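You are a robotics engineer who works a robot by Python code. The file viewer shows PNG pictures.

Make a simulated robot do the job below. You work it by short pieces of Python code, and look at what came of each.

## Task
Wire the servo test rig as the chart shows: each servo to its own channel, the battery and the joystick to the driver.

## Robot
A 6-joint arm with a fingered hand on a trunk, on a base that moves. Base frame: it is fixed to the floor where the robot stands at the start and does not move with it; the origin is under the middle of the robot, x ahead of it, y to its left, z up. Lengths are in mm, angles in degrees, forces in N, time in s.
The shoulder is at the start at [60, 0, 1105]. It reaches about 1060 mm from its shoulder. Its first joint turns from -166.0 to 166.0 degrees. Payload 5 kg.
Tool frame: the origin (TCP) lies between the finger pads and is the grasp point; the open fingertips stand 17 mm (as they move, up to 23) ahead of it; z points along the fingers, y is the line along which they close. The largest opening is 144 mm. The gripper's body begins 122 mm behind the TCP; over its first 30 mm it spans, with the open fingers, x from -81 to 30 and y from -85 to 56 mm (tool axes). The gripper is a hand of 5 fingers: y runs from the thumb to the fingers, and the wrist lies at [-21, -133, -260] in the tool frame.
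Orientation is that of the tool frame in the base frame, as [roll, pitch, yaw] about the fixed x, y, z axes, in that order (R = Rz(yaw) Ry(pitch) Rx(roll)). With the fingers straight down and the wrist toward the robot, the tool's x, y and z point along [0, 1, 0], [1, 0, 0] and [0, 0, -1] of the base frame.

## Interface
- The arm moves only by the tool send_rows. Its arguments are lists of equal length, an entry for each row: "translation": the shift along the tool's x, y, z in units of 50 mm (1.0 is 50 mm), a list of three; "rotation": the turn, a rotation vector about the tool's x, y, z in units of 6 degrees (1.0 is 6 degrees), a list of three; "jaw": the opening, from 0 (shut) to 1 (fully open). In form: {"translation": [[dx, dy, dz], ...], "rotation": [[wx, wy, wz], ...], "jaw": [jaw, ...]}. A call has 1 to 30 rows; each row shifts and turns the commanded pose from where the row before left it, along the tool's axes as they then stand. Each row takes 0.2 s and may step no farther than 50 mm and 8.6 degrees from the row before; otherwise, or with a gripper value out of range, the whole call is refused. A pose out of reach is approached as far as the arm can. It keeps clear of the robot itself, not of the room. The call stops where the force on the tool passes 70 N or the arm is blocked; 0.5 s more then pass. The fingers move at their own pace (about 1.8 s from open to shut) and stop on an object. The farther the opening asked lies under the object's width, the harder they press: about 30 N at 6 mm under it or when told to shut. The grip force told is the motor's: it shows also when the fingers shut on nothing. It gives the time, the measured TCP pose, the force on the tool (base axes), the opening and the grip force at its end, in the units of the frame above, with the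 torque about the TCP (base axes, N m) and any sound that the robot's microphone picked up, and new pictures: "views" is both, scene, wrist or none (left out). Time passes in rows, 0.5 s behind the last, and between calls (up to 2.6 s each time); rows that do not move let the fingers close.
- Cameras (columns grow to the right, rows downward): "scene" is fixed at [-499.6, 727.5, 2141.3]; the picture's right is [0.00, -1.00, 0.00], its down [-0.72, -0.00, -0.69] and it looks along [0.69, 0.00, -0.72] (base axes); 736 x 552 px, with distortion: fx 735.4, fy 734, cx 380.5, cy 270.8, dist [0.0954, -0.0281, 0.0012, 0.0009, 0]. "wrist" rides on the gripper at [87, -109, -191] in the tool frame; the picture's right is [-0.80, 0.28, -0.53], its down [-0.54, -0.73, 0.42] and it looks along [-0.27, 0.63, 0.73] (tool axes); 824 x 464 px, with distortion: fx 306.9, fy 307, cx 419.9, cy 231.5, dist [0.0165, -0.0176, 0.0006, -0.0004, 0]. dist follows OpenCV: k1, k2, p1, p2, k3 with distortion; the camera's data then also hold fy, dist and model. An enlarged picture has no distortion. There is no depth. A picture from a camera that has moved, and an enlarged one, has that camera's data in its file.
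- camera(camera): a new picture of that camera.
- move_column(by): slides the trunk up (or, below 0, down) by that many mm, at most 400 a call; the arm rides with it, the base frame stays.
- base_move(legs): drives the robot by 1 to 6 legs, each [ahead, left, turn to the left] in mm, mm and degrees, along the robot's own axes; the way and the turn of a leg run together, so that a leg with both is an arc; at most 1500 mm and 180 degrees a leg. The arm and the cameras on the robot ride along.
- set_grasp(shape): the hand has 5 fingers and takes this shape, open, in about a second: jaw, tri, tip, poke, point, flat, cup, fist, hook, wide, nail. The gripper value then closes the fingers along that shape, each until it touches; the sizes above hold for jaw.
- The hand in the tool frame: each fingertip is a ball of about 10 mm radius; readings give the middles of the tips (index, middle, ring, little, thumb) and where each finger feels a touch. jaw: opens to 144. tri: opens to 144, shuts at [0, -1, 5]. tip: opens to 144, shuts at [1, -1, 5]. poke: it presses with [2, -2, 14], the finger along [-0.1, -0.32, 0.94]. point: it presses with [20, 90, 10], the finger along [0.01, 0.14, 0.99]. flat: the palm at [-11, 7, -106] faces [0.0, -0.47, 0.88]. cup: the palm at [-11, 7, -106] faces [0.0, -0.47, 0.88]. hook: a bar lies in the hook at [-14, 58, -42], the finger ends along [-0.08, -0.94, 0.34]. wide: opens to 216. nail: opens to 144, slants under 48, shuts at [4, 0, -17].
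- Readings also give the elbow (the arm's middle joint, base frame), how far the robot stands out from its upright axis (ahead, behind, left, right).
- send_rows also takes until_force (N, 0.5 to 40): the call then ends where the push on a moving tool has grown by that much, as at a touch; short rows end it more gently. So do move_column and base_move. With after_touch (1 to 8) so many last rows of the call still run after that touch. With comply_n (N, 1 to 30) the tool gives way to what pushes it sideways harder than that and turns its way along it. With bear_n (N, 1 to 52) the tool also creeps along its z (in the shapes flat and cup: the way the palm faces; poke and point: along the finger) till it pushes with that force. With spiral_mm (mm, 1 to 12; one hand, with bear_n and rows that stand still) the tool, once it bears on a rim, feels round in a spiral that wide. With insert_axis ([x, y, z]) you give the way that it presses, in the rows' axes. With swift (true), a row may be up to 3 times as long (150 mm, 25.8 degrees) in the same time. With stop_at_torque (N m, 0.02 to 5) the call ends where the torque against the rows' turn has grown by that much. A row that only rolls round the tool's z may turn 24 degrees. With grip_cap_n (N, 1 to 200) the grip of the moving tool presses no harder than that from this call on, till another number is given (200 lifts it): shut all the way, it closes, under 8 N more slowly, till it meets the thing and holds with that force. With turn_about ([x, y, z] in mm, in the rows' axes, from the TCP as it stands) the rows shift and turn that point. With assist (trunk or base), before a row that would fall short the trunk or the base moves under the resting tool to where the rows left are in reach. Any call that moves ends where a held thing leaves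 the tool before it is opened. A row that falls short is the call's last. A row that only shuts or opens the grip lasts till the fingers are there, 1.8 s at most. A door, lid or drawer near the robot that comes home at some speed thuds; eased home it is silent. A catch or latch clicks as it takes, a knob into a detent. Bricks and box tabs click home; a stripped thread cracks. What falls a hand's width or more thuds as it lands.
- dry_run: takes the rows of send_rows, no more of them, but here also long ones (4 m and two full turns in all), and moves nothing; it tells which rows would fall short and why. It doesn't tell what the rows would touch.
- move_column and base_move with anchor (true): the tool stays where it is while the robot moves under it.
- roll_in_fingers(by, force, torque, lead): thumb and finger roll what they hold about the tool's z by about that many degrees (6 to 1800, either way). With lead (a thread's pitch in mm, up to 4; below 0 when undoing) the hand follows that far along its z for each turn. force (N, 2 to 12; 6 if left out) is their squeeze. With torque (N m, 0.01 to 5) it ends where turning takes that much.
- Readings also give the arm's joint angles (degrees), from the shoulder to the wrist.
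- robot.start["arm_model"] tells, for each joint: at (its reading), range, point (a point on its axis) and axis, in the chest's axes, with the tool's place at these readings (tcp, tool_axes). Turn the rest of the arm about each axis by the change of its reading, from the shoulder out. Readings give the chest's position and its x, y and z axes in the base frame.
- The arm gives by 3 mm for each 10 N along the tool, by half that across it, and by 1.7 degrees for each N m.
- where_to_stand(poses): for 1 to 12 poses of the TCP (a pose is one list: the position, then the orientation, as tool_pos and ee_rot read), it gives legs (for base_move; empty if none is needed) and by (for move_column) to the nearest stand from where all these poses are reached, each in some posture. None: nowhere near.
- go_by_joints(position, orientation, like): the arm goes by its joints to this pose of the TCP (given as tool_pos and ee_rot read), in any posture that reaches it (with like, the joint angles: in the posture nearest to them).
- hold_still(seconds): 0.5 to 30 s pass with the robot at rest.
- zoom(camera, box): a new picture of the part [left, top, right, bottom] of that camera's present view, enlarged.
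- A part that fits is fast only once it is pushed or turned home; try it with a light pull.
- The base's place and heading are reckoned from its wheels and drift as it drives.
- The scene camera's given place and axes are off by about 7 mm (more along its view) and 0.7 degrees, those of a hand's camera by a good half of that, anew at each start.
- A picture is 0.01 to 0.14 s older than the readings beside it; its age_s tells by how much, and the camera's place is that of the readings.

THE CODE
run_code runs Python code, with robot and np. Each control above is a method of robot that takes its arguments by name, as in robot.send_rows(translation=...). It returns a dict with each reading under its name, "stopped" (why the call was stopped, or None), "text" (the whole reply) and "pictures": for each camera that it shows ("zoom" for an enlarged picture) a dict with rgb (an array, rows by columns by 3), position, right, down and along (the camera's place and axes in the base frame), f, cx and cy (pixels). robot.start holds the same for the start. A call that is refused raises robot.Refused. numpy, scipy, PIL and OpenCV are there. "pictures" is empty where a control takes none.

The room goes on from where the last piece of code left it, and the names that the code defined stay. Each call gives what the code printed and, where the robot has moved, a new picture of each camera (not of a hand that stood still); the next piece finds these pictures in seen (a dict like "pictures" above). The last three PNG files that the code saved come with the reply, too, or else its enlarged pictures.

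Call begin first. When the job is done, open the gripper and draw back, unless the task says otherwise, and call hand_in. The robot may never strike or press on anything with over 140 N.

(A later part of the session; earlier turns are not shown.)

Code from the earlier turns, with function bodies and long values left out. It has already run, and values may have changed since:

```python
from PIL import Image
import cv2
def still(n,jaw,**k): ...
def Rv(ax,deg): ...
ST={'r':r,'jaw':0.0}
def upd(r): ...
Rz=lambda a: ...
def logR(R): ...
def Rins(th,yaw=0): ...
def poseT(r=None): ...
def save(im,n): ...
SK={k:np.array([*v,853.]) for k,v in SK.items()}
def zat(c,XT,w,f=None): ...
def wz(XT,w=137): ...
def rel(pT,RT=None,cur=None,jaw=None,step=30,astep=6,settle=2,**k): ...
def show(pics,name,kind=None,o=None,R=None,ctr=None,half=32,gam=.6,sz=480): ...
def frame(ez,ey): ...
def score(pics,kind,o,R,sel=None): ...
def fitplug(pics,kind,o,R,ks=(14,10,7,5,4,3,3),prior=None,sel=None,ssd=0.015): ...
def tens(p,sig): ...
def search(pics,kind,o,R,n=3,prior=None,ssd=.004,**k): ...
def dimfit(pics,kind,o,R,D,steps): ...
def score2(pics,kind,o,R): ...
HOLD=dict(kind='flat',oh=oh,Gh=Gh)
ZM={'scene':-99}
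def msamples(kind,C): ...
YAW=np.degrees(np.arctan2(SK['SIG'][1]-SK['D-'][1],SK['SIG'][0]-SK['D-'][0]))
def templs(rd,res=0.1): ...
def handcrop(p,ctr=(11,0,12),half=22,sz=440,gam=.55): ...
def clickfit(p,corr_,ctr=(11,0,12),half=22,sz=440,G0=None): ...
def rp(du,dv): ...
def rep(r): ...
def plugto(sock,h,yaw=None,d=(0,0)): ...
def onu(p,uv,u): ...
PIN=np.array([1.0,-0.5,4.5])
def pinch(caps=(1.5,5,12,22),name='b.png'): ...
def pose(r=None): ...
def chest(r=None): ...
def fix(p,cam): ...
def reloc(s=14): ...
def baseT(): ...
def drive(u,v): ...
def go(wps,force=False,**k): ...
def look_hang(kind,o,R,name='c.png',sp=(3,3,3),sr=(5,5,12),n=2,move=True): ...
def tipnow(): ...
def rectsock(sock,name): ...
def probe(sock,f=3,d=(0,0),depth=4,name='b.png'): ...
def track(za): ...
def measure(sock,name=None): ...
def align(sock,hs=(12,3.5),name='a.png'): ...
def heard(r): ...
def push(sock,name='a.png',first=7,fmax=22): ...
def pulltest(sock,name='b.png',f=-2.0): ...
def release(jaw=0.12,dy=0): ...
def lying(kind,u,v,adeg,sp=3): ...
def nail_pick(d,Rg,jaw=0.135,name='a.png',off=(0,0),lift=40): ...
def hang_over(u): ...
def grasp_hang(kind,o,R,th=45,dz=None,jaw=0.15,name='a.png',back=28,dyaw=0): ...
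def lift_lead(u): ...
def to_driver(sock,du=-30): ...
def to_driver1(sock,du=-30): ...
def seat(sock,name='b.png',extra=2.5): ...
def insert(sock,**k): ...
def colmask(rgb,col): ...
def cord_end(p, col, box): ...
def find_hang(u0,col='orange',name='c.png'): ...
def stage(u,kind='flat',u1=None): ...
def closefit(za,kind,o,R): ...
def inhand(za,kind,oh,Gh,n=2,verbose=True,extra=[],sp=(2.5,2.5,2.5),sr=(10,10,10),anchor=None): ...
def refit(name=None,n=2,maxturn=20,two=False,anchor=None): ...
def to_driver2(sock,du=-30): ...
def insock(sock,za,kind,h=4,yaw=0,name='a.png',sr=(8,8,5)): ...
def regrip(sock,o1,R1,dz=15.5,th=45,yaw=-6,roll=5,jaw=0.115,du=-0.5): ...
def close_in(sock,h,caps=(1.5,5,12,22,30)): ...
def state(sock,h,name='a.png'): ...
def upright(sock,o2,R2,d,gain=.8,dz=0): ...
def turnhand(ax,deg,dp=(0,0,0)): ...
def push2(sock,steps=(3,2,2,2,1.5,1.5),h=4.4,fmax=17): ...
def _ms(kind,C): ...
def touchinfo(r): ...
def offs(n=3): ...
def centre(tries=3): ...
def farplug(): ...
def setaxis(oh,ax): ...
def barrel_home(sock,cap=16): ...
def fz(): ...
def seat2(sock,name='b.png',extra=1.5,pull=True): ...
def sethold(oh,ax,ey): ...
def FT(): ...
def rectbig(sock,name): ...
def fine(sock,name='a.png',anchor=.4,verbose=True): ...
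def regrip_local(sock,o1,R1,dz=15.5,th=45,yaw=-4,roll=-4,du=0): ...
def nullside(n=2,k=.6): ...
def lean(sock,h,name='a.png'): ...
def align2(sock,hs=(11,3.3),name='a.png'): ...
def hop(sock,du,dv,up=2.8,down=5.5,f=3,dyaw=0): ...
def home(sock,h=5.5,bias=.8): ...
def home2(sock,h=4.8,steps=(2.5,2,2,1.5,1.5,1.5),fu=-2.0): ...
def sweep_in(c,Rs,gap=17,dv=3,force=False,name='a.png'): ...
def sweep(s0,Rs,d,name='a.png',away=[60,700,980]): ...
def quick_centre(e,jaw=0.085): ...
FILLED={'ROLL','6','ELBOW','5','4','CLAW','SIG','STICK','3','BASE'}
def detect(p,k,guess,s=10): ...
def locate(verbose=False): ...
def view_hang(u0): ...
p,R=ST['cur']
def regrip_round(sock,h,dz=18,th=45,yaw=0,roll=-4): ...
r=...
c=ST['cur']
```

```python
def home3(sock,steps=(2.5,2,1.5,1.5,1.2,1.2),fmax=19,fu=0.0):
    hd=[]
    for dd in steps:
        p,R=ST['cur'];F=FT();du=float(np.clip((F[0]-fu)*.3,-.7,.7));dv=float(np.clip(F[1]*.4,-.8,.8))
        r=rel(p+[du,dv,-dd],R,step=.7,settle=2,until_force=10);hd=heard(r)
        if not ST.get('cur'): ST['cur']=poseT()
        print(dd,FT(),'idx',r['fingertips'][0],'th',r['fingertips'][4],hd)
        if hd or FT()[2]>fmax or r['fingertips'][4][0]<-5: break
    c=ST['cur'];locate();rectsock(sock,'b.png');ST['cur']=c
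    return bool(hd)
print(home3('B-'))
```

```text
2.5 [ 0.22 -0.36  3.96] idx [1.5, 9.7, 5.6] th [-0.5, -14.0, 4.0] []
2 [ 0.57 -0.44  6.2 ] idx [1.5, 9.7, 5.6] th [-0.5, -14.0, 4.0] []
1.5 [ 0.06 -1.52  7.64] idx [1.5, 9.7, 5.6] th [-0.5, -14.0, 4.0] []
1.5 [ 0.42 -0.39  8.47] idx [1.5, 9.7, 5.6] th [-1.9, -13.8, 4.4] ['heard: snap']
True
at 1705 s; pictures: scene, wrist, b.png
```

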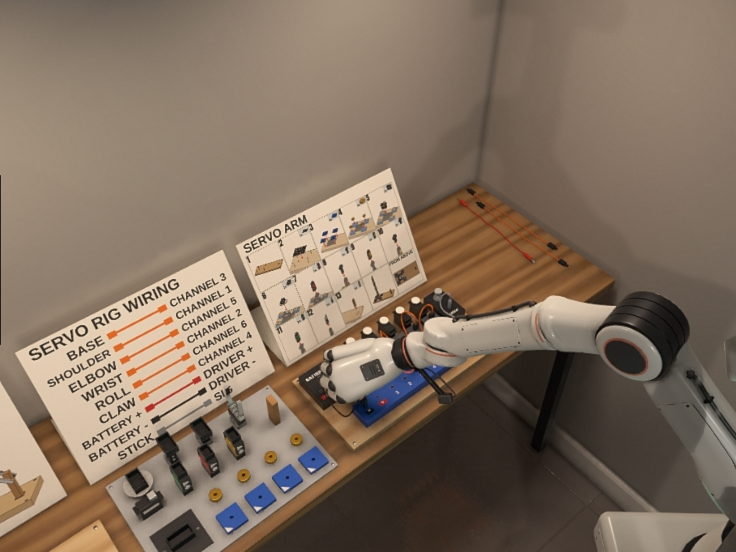

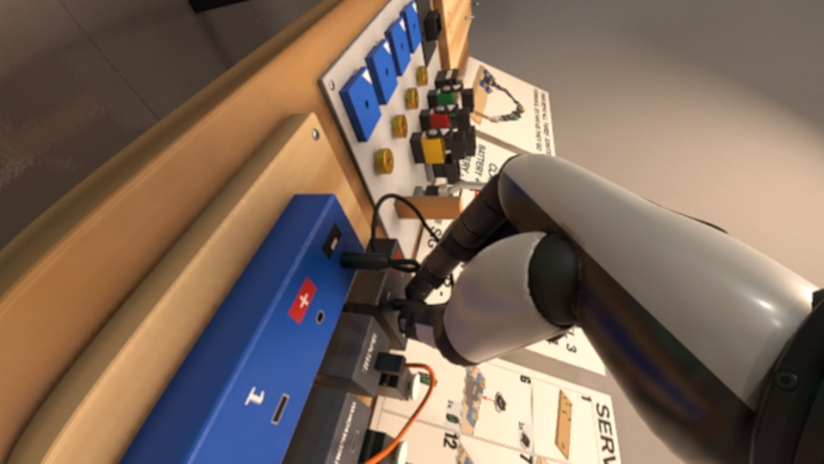

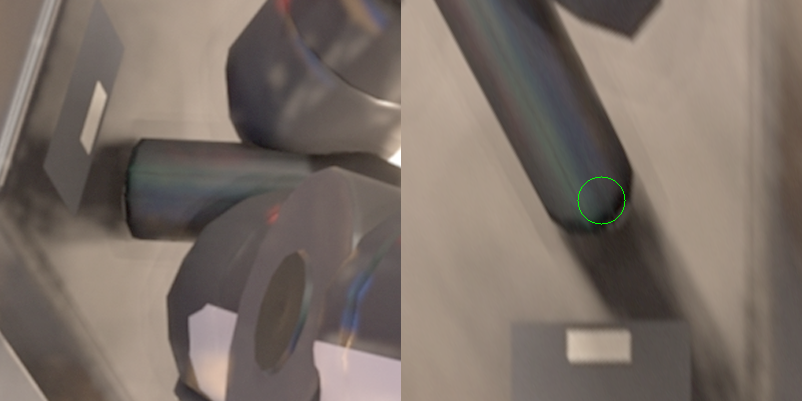

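```python
seat2('B-')
release(jaw=0.115,dy=0);FILLED.add('B-')
p,R=locate(True)
c=(SK['B-']+SK['D-'])/2+[-10,0,15]
show([wz(c,330),zat('scene',c,130)],'a.png',ctr=c,half=85,sz=600)
```

```text
seat [-0.54, 0.02, 10.93]
pull [-0.19, 1.56, -1.41] []
back down [-0.8, 0.54, 2.61] []
{'contact_force': [0.3, -0.8, -0.3], 'touch': None, 'width': 16.6, 'gripper_force': 0.1} [] None
locate 11 [-360.39  801.34  956.58] reading [-360.17  802.95  955.8 ]
at 1726 s; pictures: scene, wrist, b.png, a.png
```

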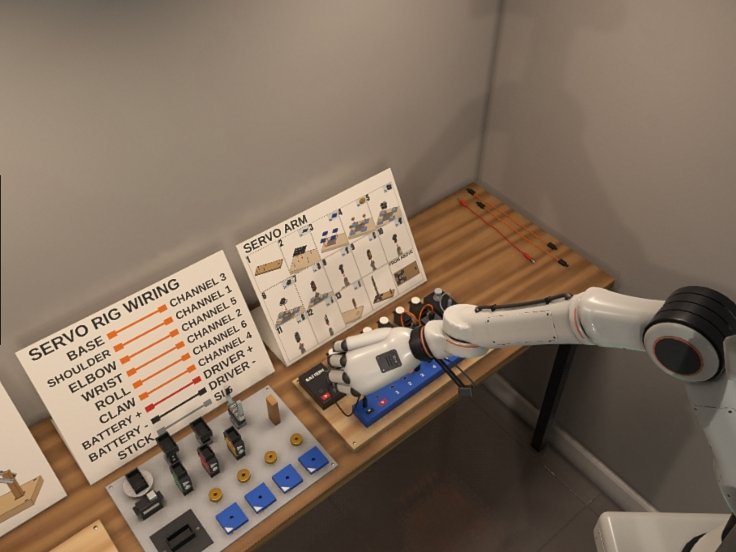

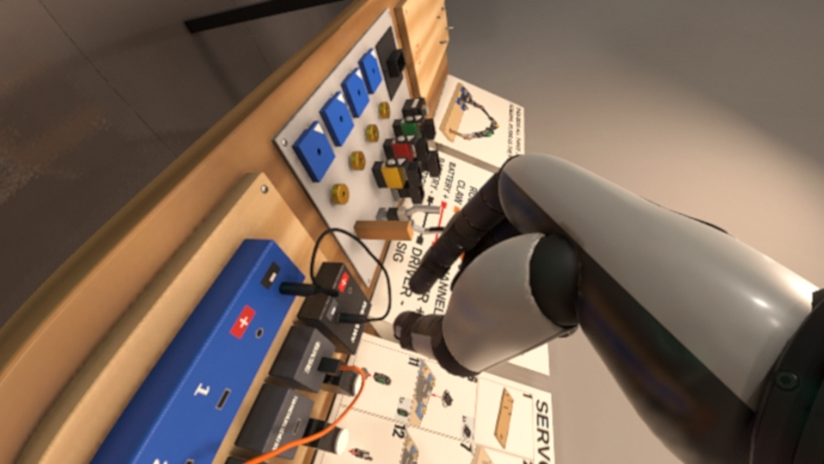

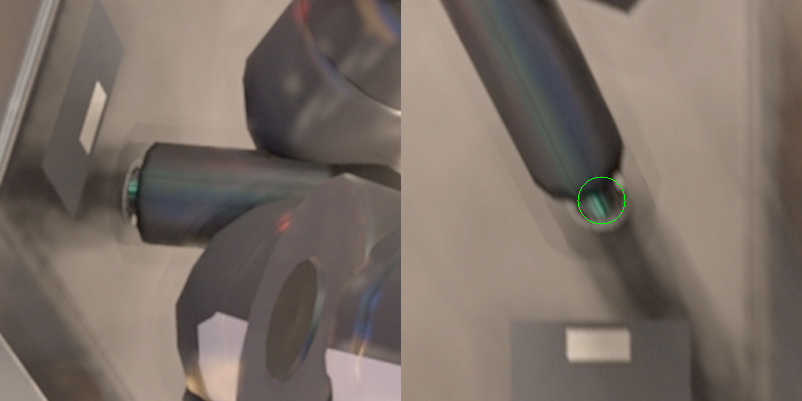

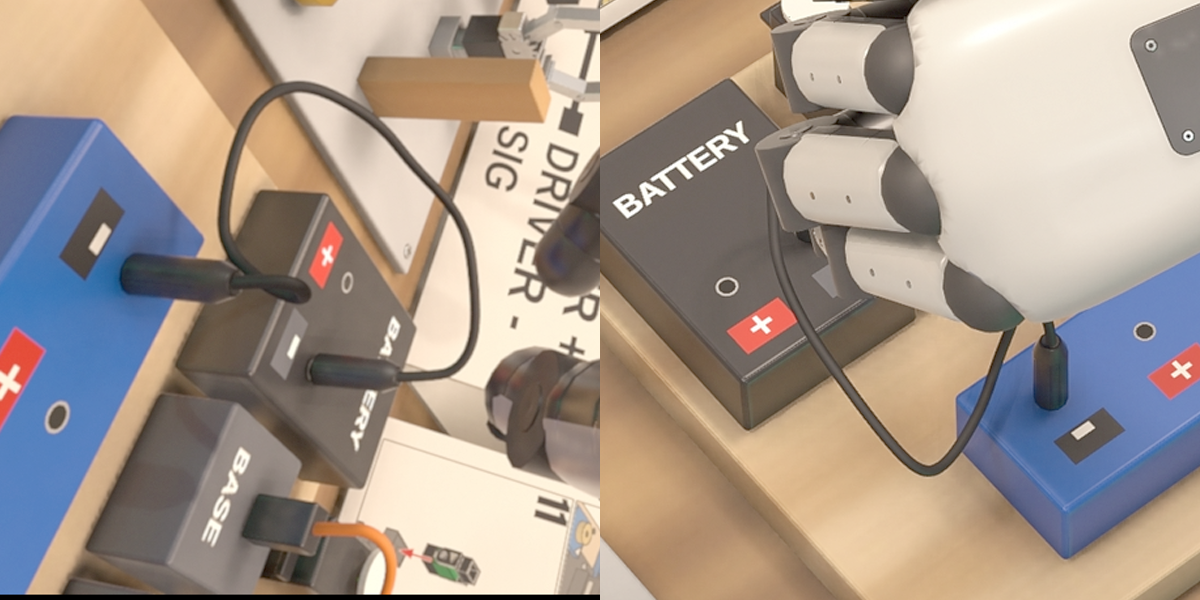

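```python
ims=[]
for s in ('B-','D-'):
    show([wz(SK[s]+[0,0,8],137)],'a.png',ctr=SK[s]+[0,0,8],half=20,sz=500);ims.append(np.array(Image.open('a.png')))
save(np.hstack(ims),'a.png')
```

```text
at 1726 s; pictures: a.png
```

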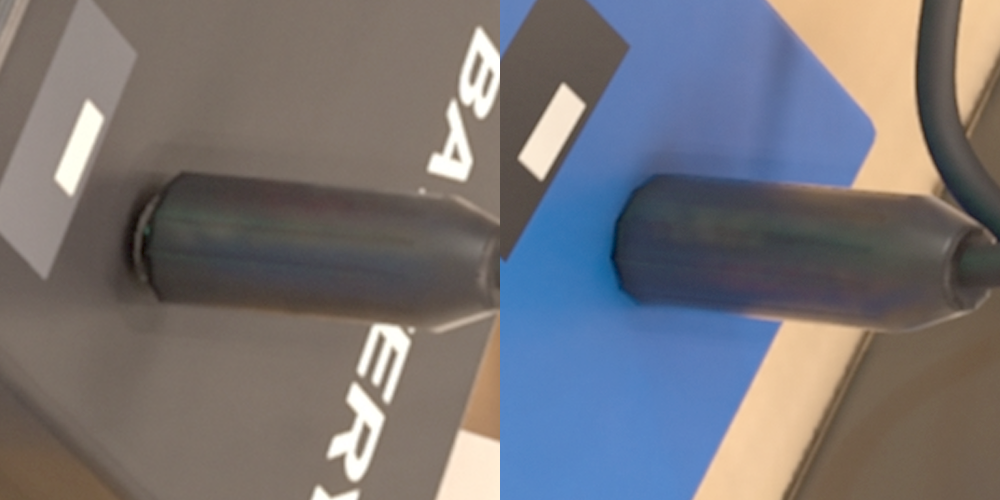

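```python
Rg=Rz(YAW-3)@Rv([0,1,0],4)@Rins(45);t=SK['B-']+[0,0,2+17]-Rg@PIN
go([(t+[0,-38,42],Rg)],jaw=0.115,step=8,until_force=3);locate(True)
go([(t+[0,-14,12],Rg)],step=4,until_force=3);locate(True)
e=regrip_round('B-',2,dz=17,th=45,yaw=-3,roll=-4)
c=ST['cur'];locate();rectsock('B-','b.png');ST['cur']=c
```

```text
locate 11 [-359.69  809.74  931.57] reading [-360.75  809.58  931.2 ]
locate 9 [-361.4   833.97  900.56] reading [-362.34  834.72  900.  ]
left over [-0.34  0.28 -0.04] None None
offset 1.1857444018078747 [-1.43 -0.1   1.2 ]
at 1736 s; pictures: scene, wrist, b.png
```

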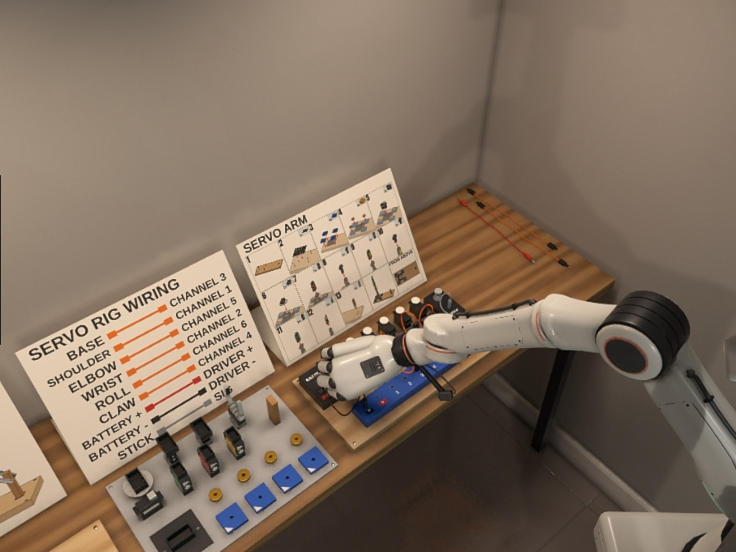

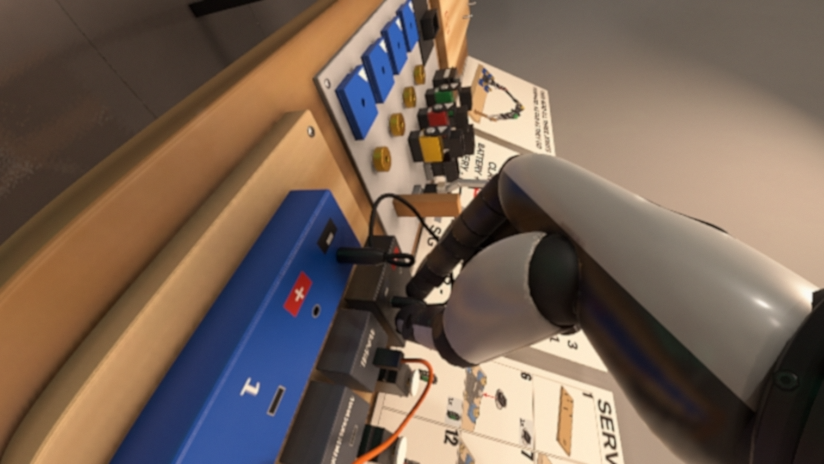

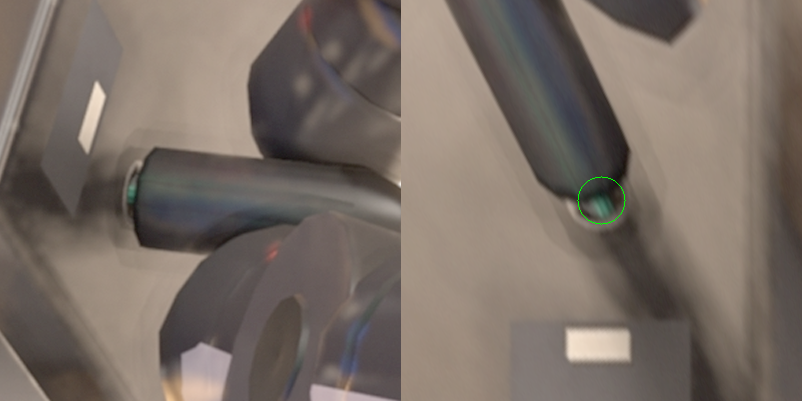

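```python
ST['jaw']=0
for cap in (5,12,22):
    r=upd(still(3,0,grip_cap_n=cap))
touchinfo(r);nullside()
STRIP=[]
def snapshot(sock,lab=''):
    c=ST['cur'];locate();ST['cur']=c
    show([wz(SK[sock],137)],'c.png',ctr=SK[sock]+[0,0,2],half=10,sz=240);im=np.array(Image.open('c.png')).copy()
    cv2.putText(im,lab,(4,18),cv2.FONT_HERSHEY_SIMPLEX,.55,(255,255,0),1);STRIP.append(im)
def strip(name='c.png',n=5):
    L=STRIP+[np.zeros_like(STRIP[0])]*((-len(STRIP))%n)
    save(np.vstack([np.hstack(L[i:i+n]) for i in range(0,len(L),n)]),name);STRIP.clear()
def stepz(sock,dd,fu=0.,follow=True):
    p,R=ST['cur'];F=FT();du=float(np.clip((F[0]-fu)*.3,-.7,.7))*follow;dv=float(np.clip(F[1]*.4,-.8,.8))*follow
    r=rel(p+[du,dv,-dd],R,step=.7,settle=3,until_force=10);hd=heard(r)
    if not ST.get('cur'): ST['cur']=poseT()
    print(dd,FT(),'idx',r['fingertips'][0],'th',r['fingertips'][4],hd);snapshot(sock,'%.1f N %s'%(FT()[2],'snap' if hd else ''));return bool(hd)
snapshot('B-','start')
for dd in (2.5,2,1.5,1.5,1.2,1.2):
    if stepz('B-',dd) or FT()[2]>14: break
strip()
```

```text
w 0.8 F 22.4 idx [ 1.5 11.3  6. ] th [ -1.1 -13.9   4. ] contact-tip (plug axes) [-0.15 -7.1   0.25] [-0.48  7.37  0.65]
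null [-0.08 -0.41  0.96]
2.5 [-0.25  0.25  4.29] idx [1.7, 10.0, 5.8] th [-1.3, -14.0, 3.3] []
2 [-0.59 -1.26  7.38] idx [1.7, 10.0, 5.8] th [-1.3, -14.0, 3.3] []
1.5 [-0.03 -0.14  6.61] idx [1.7, 10.0, 5.8] th [-1.6, -14.2, 3.6] []
1.5 [0.39 0.04 8.87] idx [1.7, 10.0, 5.8] th [-1.6, -14.2, 3.6] []
1.2 [ 1.21 -0.12  9.65] idx [1.7, 10.0, 5.8] th [-1.6, -14.2, 3.6] []
1.2 [-0.78  0.16 11.69] idx [1.7, 10.0, 5.8] th [-1.6, -14.2, 3.6] []
at 1748 s; pictures: scene, wrist, c.png
```

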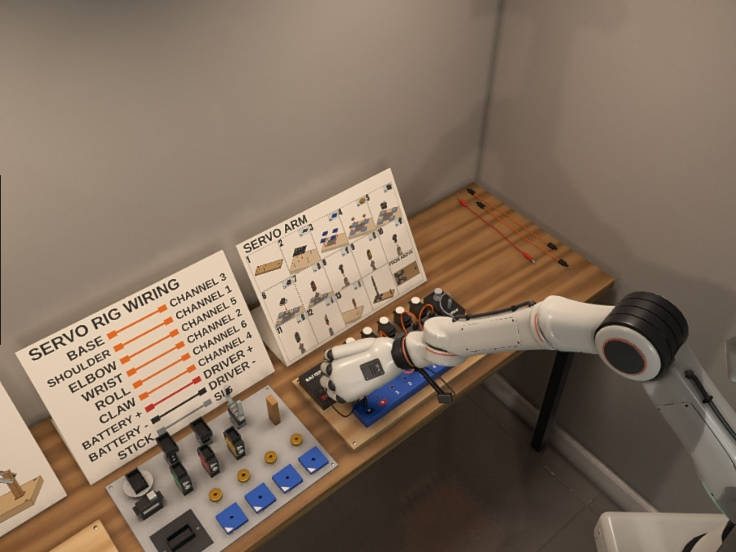

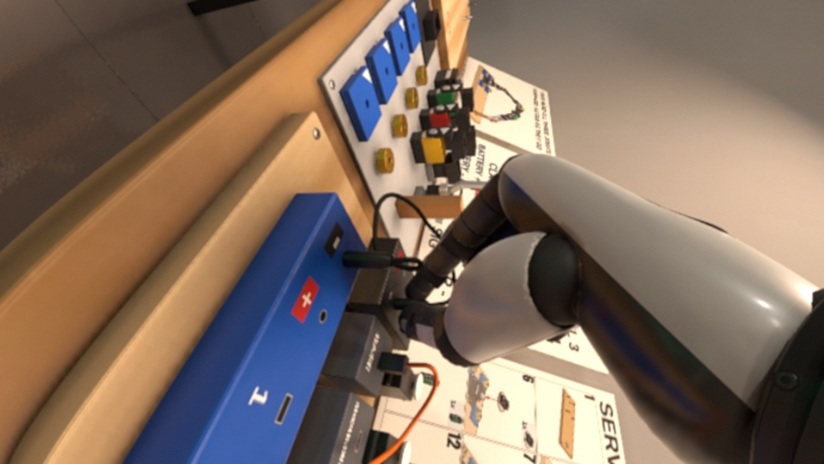

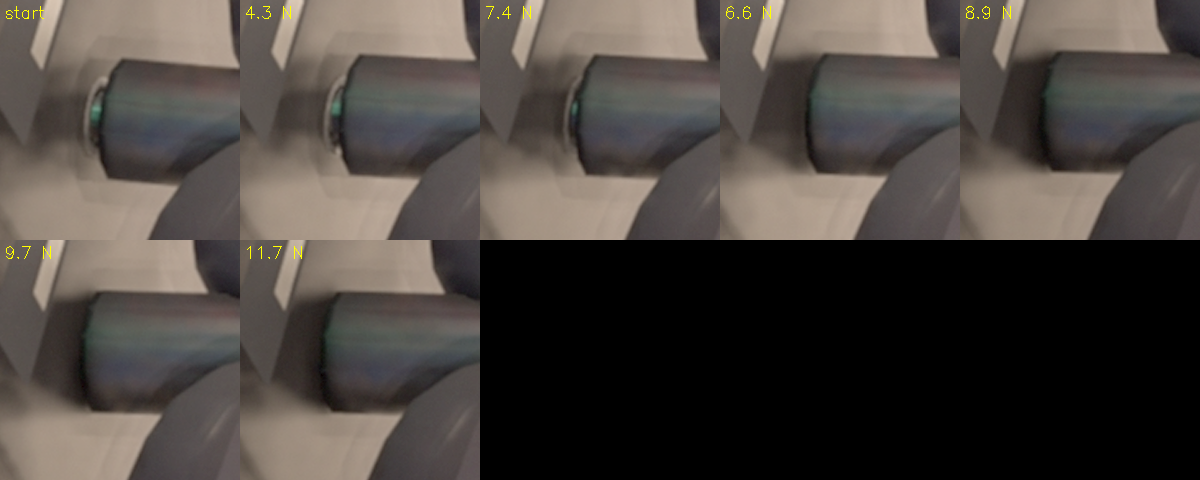

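```python
for dd in (-1.5,-1.5,-1.2,-1.,-.8,-.7,-.6):
    stepz('B-',dd)
    if FT()[2]<1.2: break
strip()
```

```text
-1.5 [-0.18  1.28  9.93] idx [1.7, 10.0, 5.8] th [-1.6, -14.2, 3.6] []
-1.5 [-0.02 -0.64  8.96] idx [1.7, 10.0, 5.8] th [-1.6, -14.2, 3.6] []
-1.2 [-0.83 -0.02  6.65] idx [1.7, 10.0, 5.8] th [-1.6, -14.2, 3.6] []
-1.0 [0.1  0.68 5.26] idx [1.7, 10.0, 5.8] th [-1.6, -14.2, 3.6] []
-0.8 [-0.44 -0.62  3.51] idx [1.7, 10.0, 5.8] th [-1.6, -14.2, 3.6] []
-0.7 [-0.6  -0.39  3.49] idx [1.7, 10.0, 5.8] th [-1.6, -14.2, 3.6] []
-0.6 [-0.42  0.48  0.14] idx [1.7, 10.0, 5.8] th [-1.9, -14.5, 5.4] []
at 1756 s; pictures: scene, wrist, c.png
```

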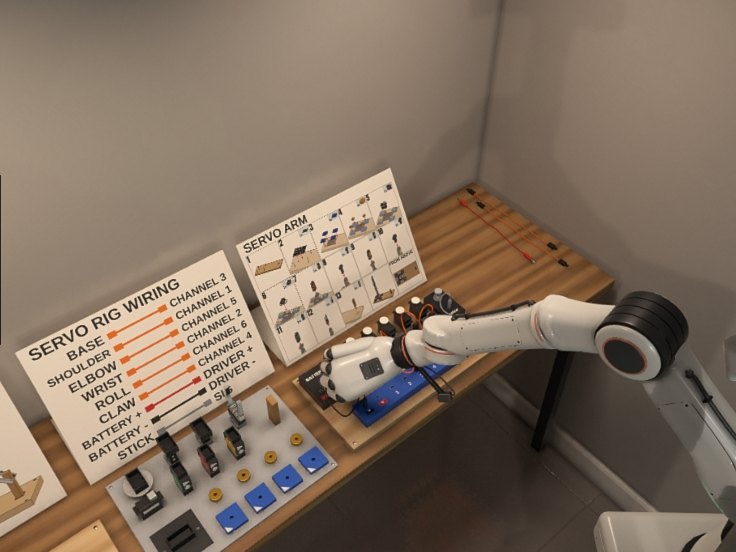

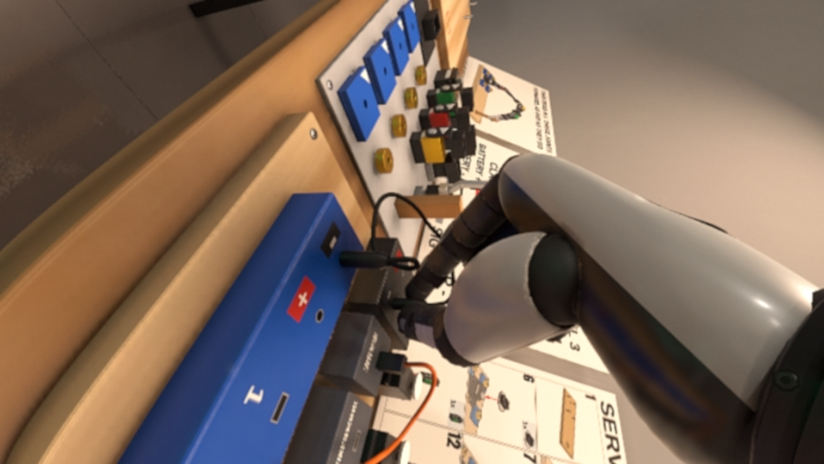

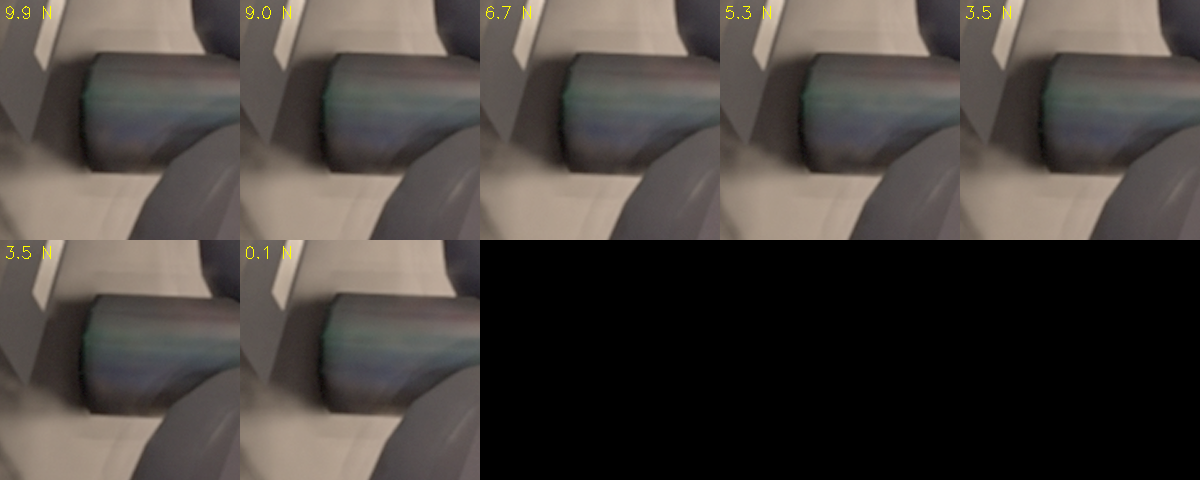

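```python
def release2(jaw=0.12,dy=0,keep=2.0):
    # unload to a small push, open, then leave; no pull
    for i in range(6):
        f=FT()[2]
        if f<keep+1.2: break
        p,R=ST['cur'];F=FT();rel(p+[float(np.clip(F[0]*.3,-.7,.7)),float(np.clip(F[1]*.3,-.7,.7)),float(np.clip((f-keep)*.4,.4,2.5))],R,step=.9,settle=3)
    print('before opening',FT())
    p,R=ST['cur'];rel(p+dy*R[:,1],R,jaw=jaw,step=.6,settle=5);rep(ST['r'])
    p,R=ST['cur'];b=-R[:,2].copy();b[2]=0;b/=np.linalg.norm(b)
    r=rel(p+14*b+[0,0,14],R,step=3,settle=0,until_force=3)
    if r['stopped']: raise RuntimeError('caught')
    go([(p+45*b+[0,0,70],R)],step=8,settle=0,until_force=3)
p,R=ST['cur'];rel(p+[0,0,-1.2],R,step=.7,settle=3)
release2(jaw=0.115)
p,R=locate(True)
ims=[]
for s in ('B-','D-'):
    show([wz(SK[s]+[0,0,8],137)],'a.png',ctr=SK[s]+[0,0,8],half=20,sz=500);ims.append(np.array(Image.open('a.png')))
save(np.hstack(ims),'a.png')
```

```text
before opening [0.14 0.45 2.96]
{'contact_force': [0.4, 0.0, -0.6], 'touch': None, 'width': 17.5, 'gripper_force': 0.0} [] None
locate 11 [-361.52  801.2   953.62] reading [-361.55  801.24  953.  ]
at 1764 s; pictures: scene, wrist, a.png
```

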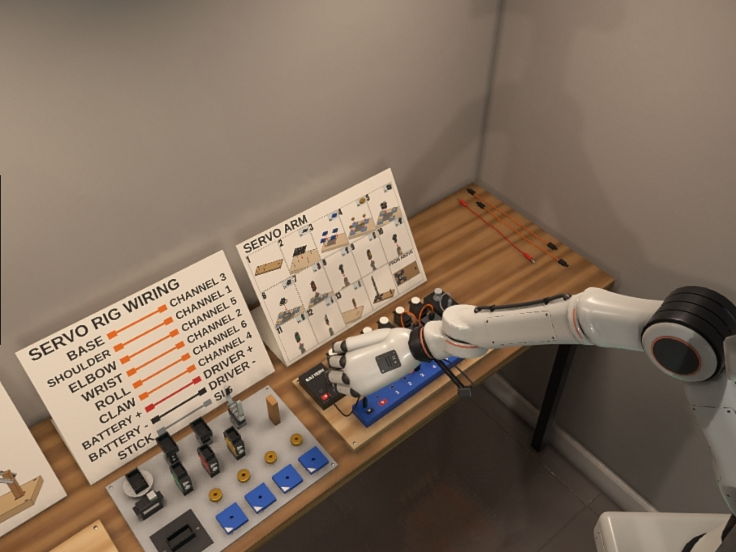

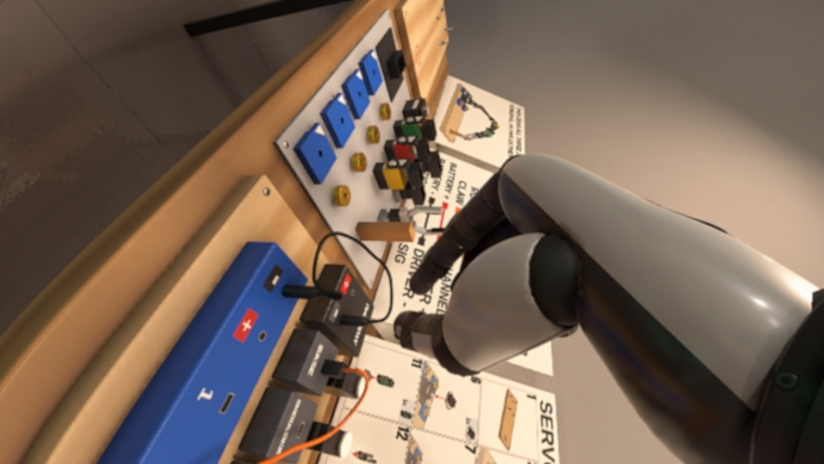

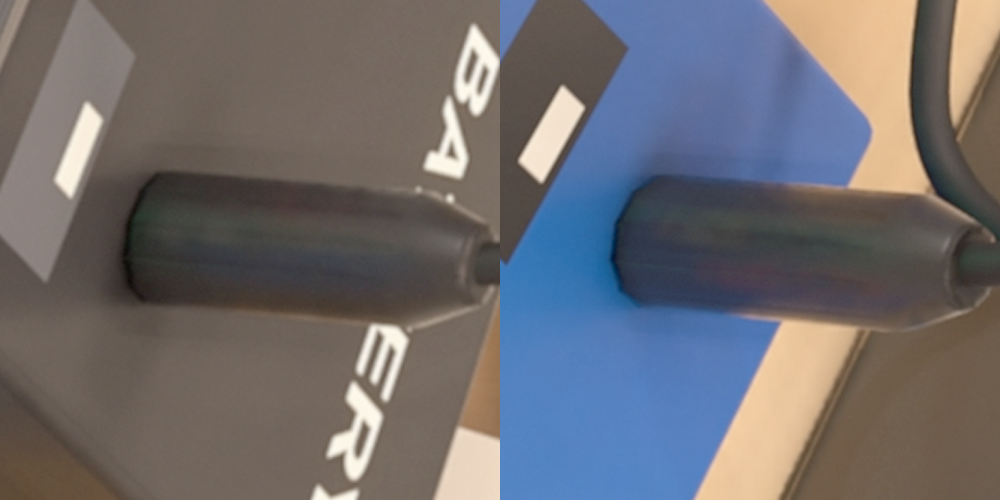

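```python
def inventory(keys,name='a.png',half=15,sz=300,n=4):
    locate();ims=[]
    for s in keys:
        show([wz(SK[s]+[0,0,6],137)],name,ctr=SK[s]+[0,0,6],half=half,sz=sz);im=np.ascontiguousarray(np.rot90(np.array(Image.open(name)),1))
        cv2.putText(im,s,(4,20),cv2.FONT_HERSHEY_SIMPLEX,.7,(255,255,0),2);ims.append(im)
    ims+=[np.zeros_like(ims[0])]*((-len(ims))%n)
    save(np.vstack([np.hstack(ims[i:i+n]) for i in range(0,len(ims),n)]),name)
go([([-350,720,990],Rins(40)),([-270,680,960],Rins(35)),([-250,680,905],Rins(35))],step=14,astep=3,until_force=None) if False else None
go([([-350,720,990],Rins(40)),([-270,670,960],Rins(35)),([-250,670,905],Rins(35))],step=14,astep=3)
inventory(['3','4','5','6','SIG','D-'],n=3,sz=400)
```

```text
at 1770 s; pictures: scene, wrist, a.png
```

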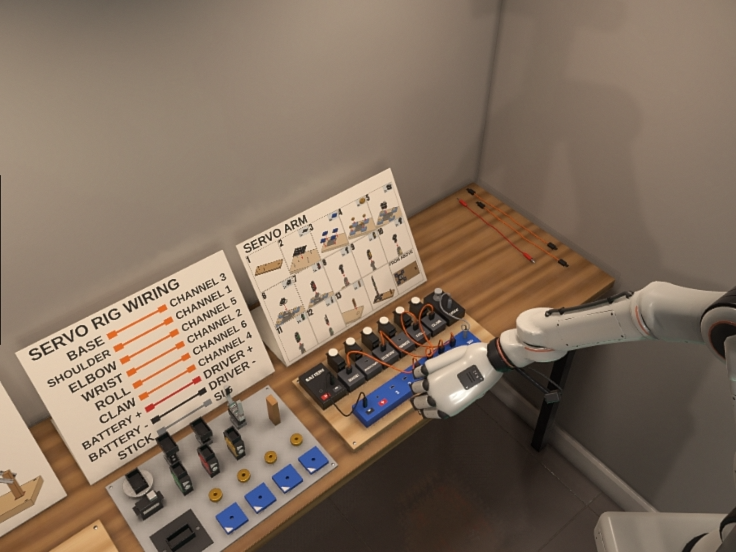

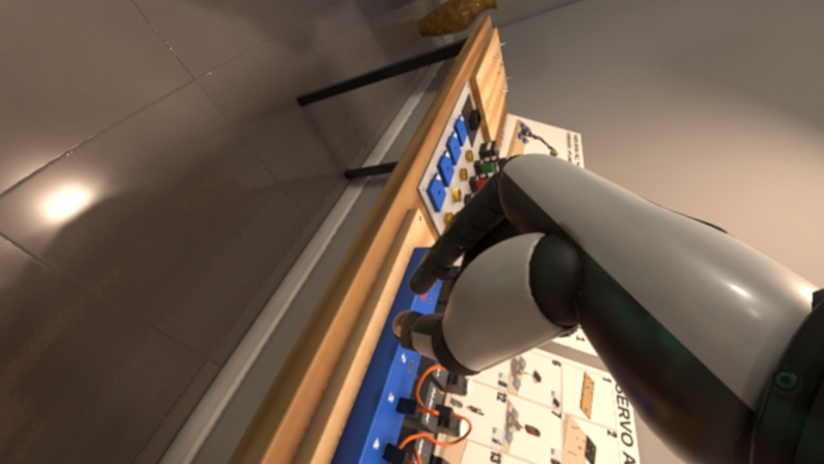

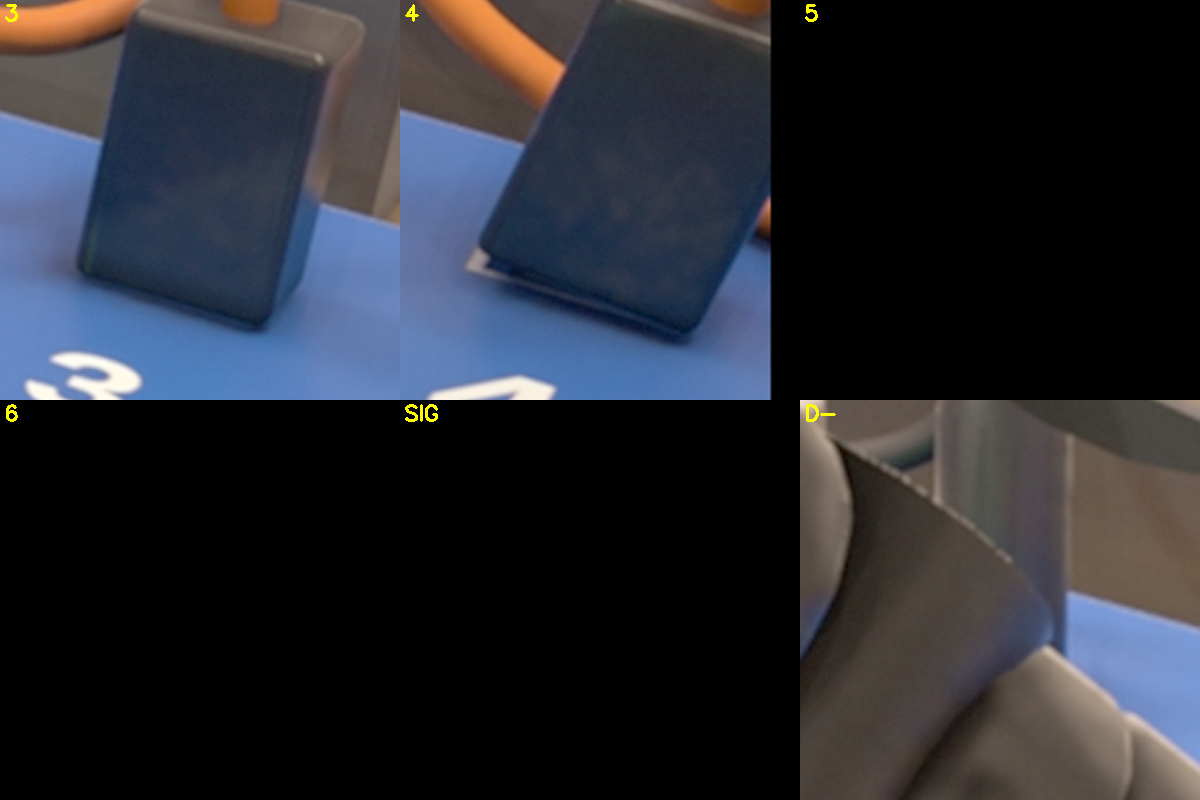

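```python
go([([-200,680,970],Rins(42)),([-120,715,975],Rins(52))],step=14,astep=3)
inventory(['3','4','5','6','SIG','ELBOW','ROLL','CLAW','STICK','BASE'],n=4,sz=300,half=17)
```

```text
at 1773 s; pictures: scene, wrist, a.png
```

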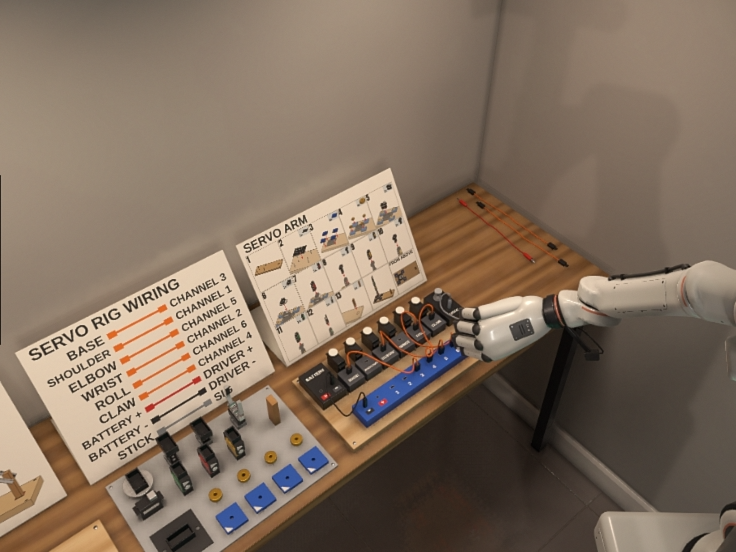

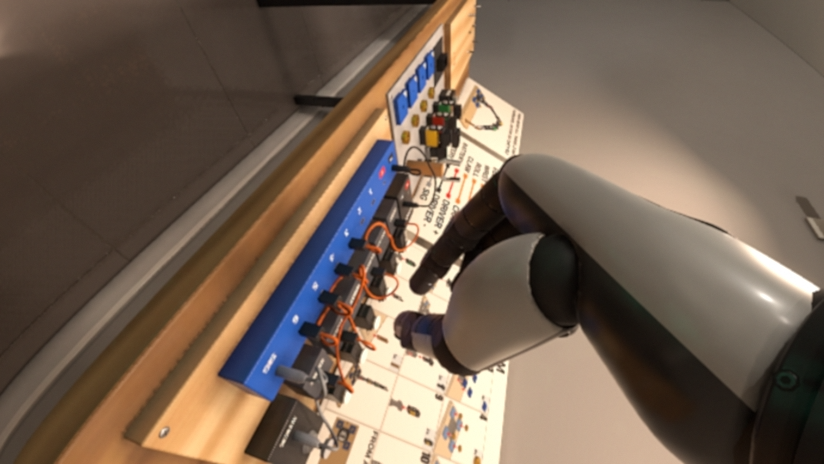

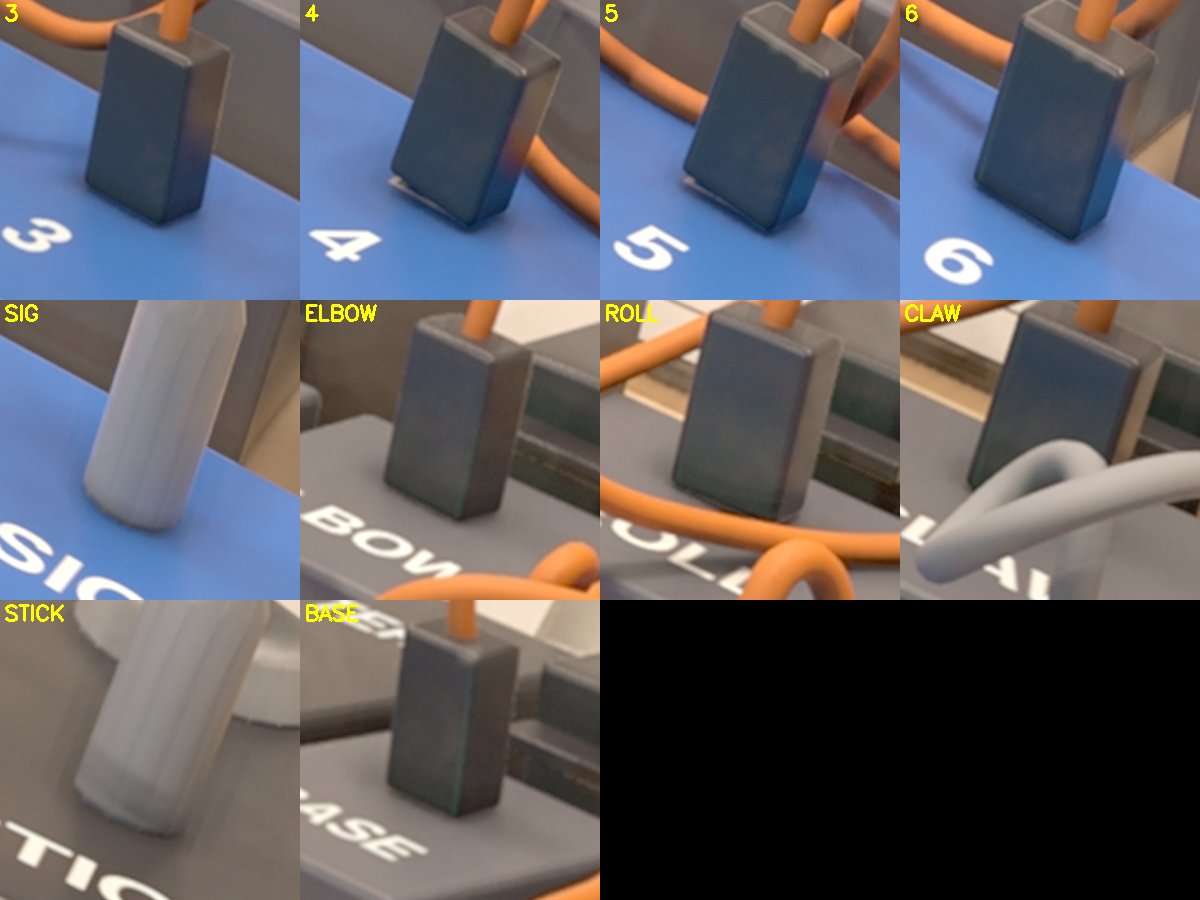

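```python
def plugpose(sock,h=1.,name=None):
    za=wz(SK[sock]+[0,0,10],137);R0=Rz(YAW)@frame([0,0,-1],[-1,0,0]);res=[];ZM['held']=False
    def pr(oo,Rr):
        t=(SK[sock][2]-oo[2])/Rr[2,2];x=oo+t*Rr[:,2]-SK[sock]
        return np.r_[x[:2]/.5,np.degrees(logR(R0.T@Rr))/[15,2,2]]
    for a in (-8,0,8):
        Ri=R0@Rv([1,0,0],a);oi=SK[sock]-h*Ri[:,2]
        o1,R1=fitplug([za],'flat',oi,Ri,ks=(8,6,4,3,2,2),prior=pr,ssd=.003);res.append((score([za],'flat',o1,R1*ST['S']),o1,R1))
    s,o1,R1=max(res,key=lambda x:x[0]);top=o1-19.5*R1[:,2]
    print(sock,'score %.2f'%s,'shoulder',o1-SK[sock],'top',top-SK[sock],'lean right %.1f'%np.degrees(-R1[0,2]))
    if name: show([za],name,'flat',o1,R1,ctr=SK[sock]+[0,0,14],half=26,sz=440)
    return o1,R1,top
Rg=Rz(YAW)@Rv([0,1,0],4)@Rins(45)
t=SK['4']+[2,0,21+13]-Rg@PIN
go([(t+[0,-45,25],Rg)],jaw=0.1,step=12,astep=3);locate(True)
for s in ('3','5'): plugpose(s)
o1,R1,top=plugpose('4',name='a.png')
show([wz(top,260),zat('scene',top,100)],'b.png',ctr=top,half=55,sz=500)
```

```text
locate 17 [-162.21  715.23  928.82] reading [-161.82  715.48  927.8 ]
3 score 0.78 shoulder [ 0.35  0.07 -0.2 ] top [-0.28  0.31 19.28] lean right -1.9
5 score 0.80 shoulder [-0.47 -0.01  0.97] top [ 1.76  0.68 20.33] lean right 6.6
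4 score 0.80 shoulder [ 1.12 -0.25  1.52] top [ 3.62 -0.58 20.86] lean right 7.4
at 1775 s; pictures: scene, wrist, a.png, b.png
```

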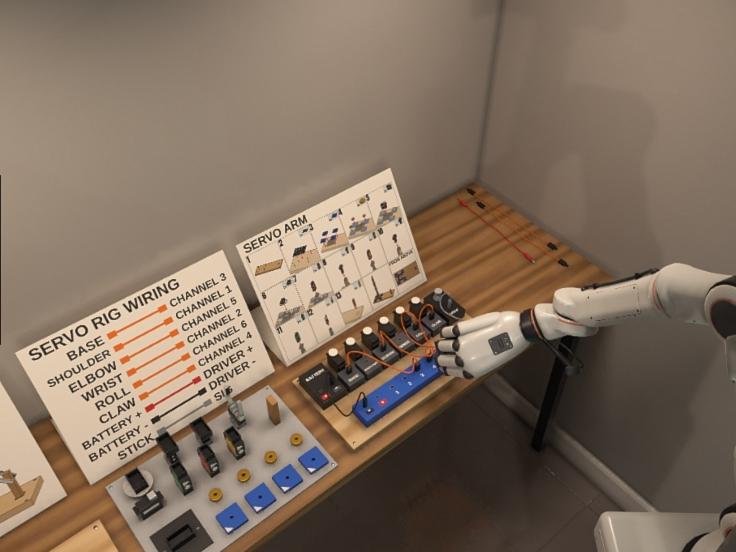

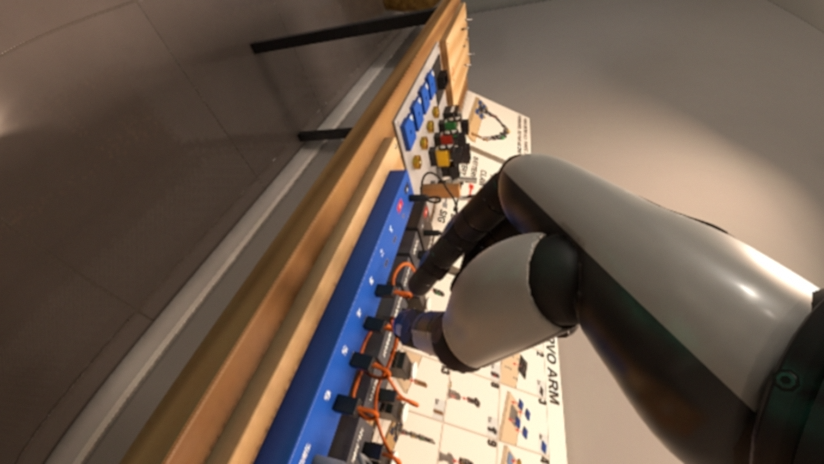

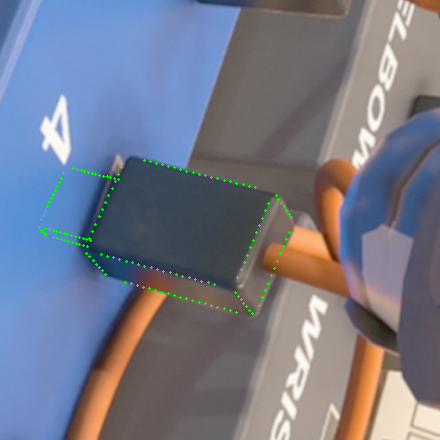

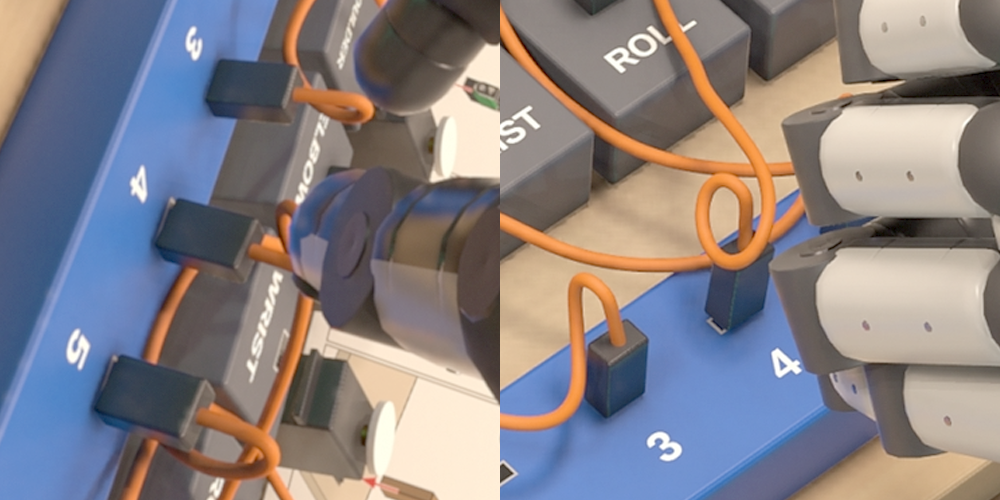

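```python
def fork_in(sock,top,jaw=0.045,yaw=0,du=0):
    Rg=Rz(YAW+yaw)@Rv([0,1,0],4)@Rins(45);t=top+[du,0,12]-Rg@PIN
    go([(t+Rz(yaw)@[0,-18,6],Rg)],jaw=0.1,step=6,until_force=3);locate()
    r=rel(t,Rg,step=3,settle=1,until_force=2.5);rep(r)
    r=rel(t,Rg,jaw=jaw,settle=4,grip_cap_n=25);rep(r);p,R=locate();print('left over',t-p)
    rel(t,Rg,step=1,settle=1)
    r=rel(t+[0,0,-9],Rg,step=.7,settle=0,until_force=2.5);rep(r);p,R=locate();print('PIN over top',p+R@PIN-top,FT(),r['fingertips'][0],r['fingertips'][4])
    c=ST['cur'];x=plugpose(sock,name='a.png');ST['cur']=c
    return x
o1,R1,top=fork_in('4',top,du=-.5)
```

```text
{'contact_force': [-0.9, 0.1, 0.0], 'touch': None, 'width': 11.7, 'gripper_force': 0.0} [] None
{'contact_force': [0.0, -0.3, 1.0], 'touch': None, 'width': 3.7, 'gripper_force': 2.7} [] None
left over [-1.12 -0.48  0.11]
STOP stopped in row 7: the force on the tool changed by as much as was asked; the commanded pose now lies on the row's line, as far along as the tool got
{'contact_force': [0.4, -0.5, 1.3], 'touch': None, 'width': 3.8, 'gripper_force': 0.8} [] stopped in row 7: the force on the tool changed by as much as was asked; the commanded pose now lies on the row's line, as far along as the tool got
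PIN over top [-1.09 -0.95  9.18] [ 0.64 -0.01  1.3 ] [1.3, 10.0, 6.2] [-0.4, -11.7, 4.3]
4 score 0.81 shoulder [ 0.31 -0.11  1.24] top [ 2.16 -0.17 20.65] lean right 5.5
at 1783 s; pictures: scene, wrist, a.png
```

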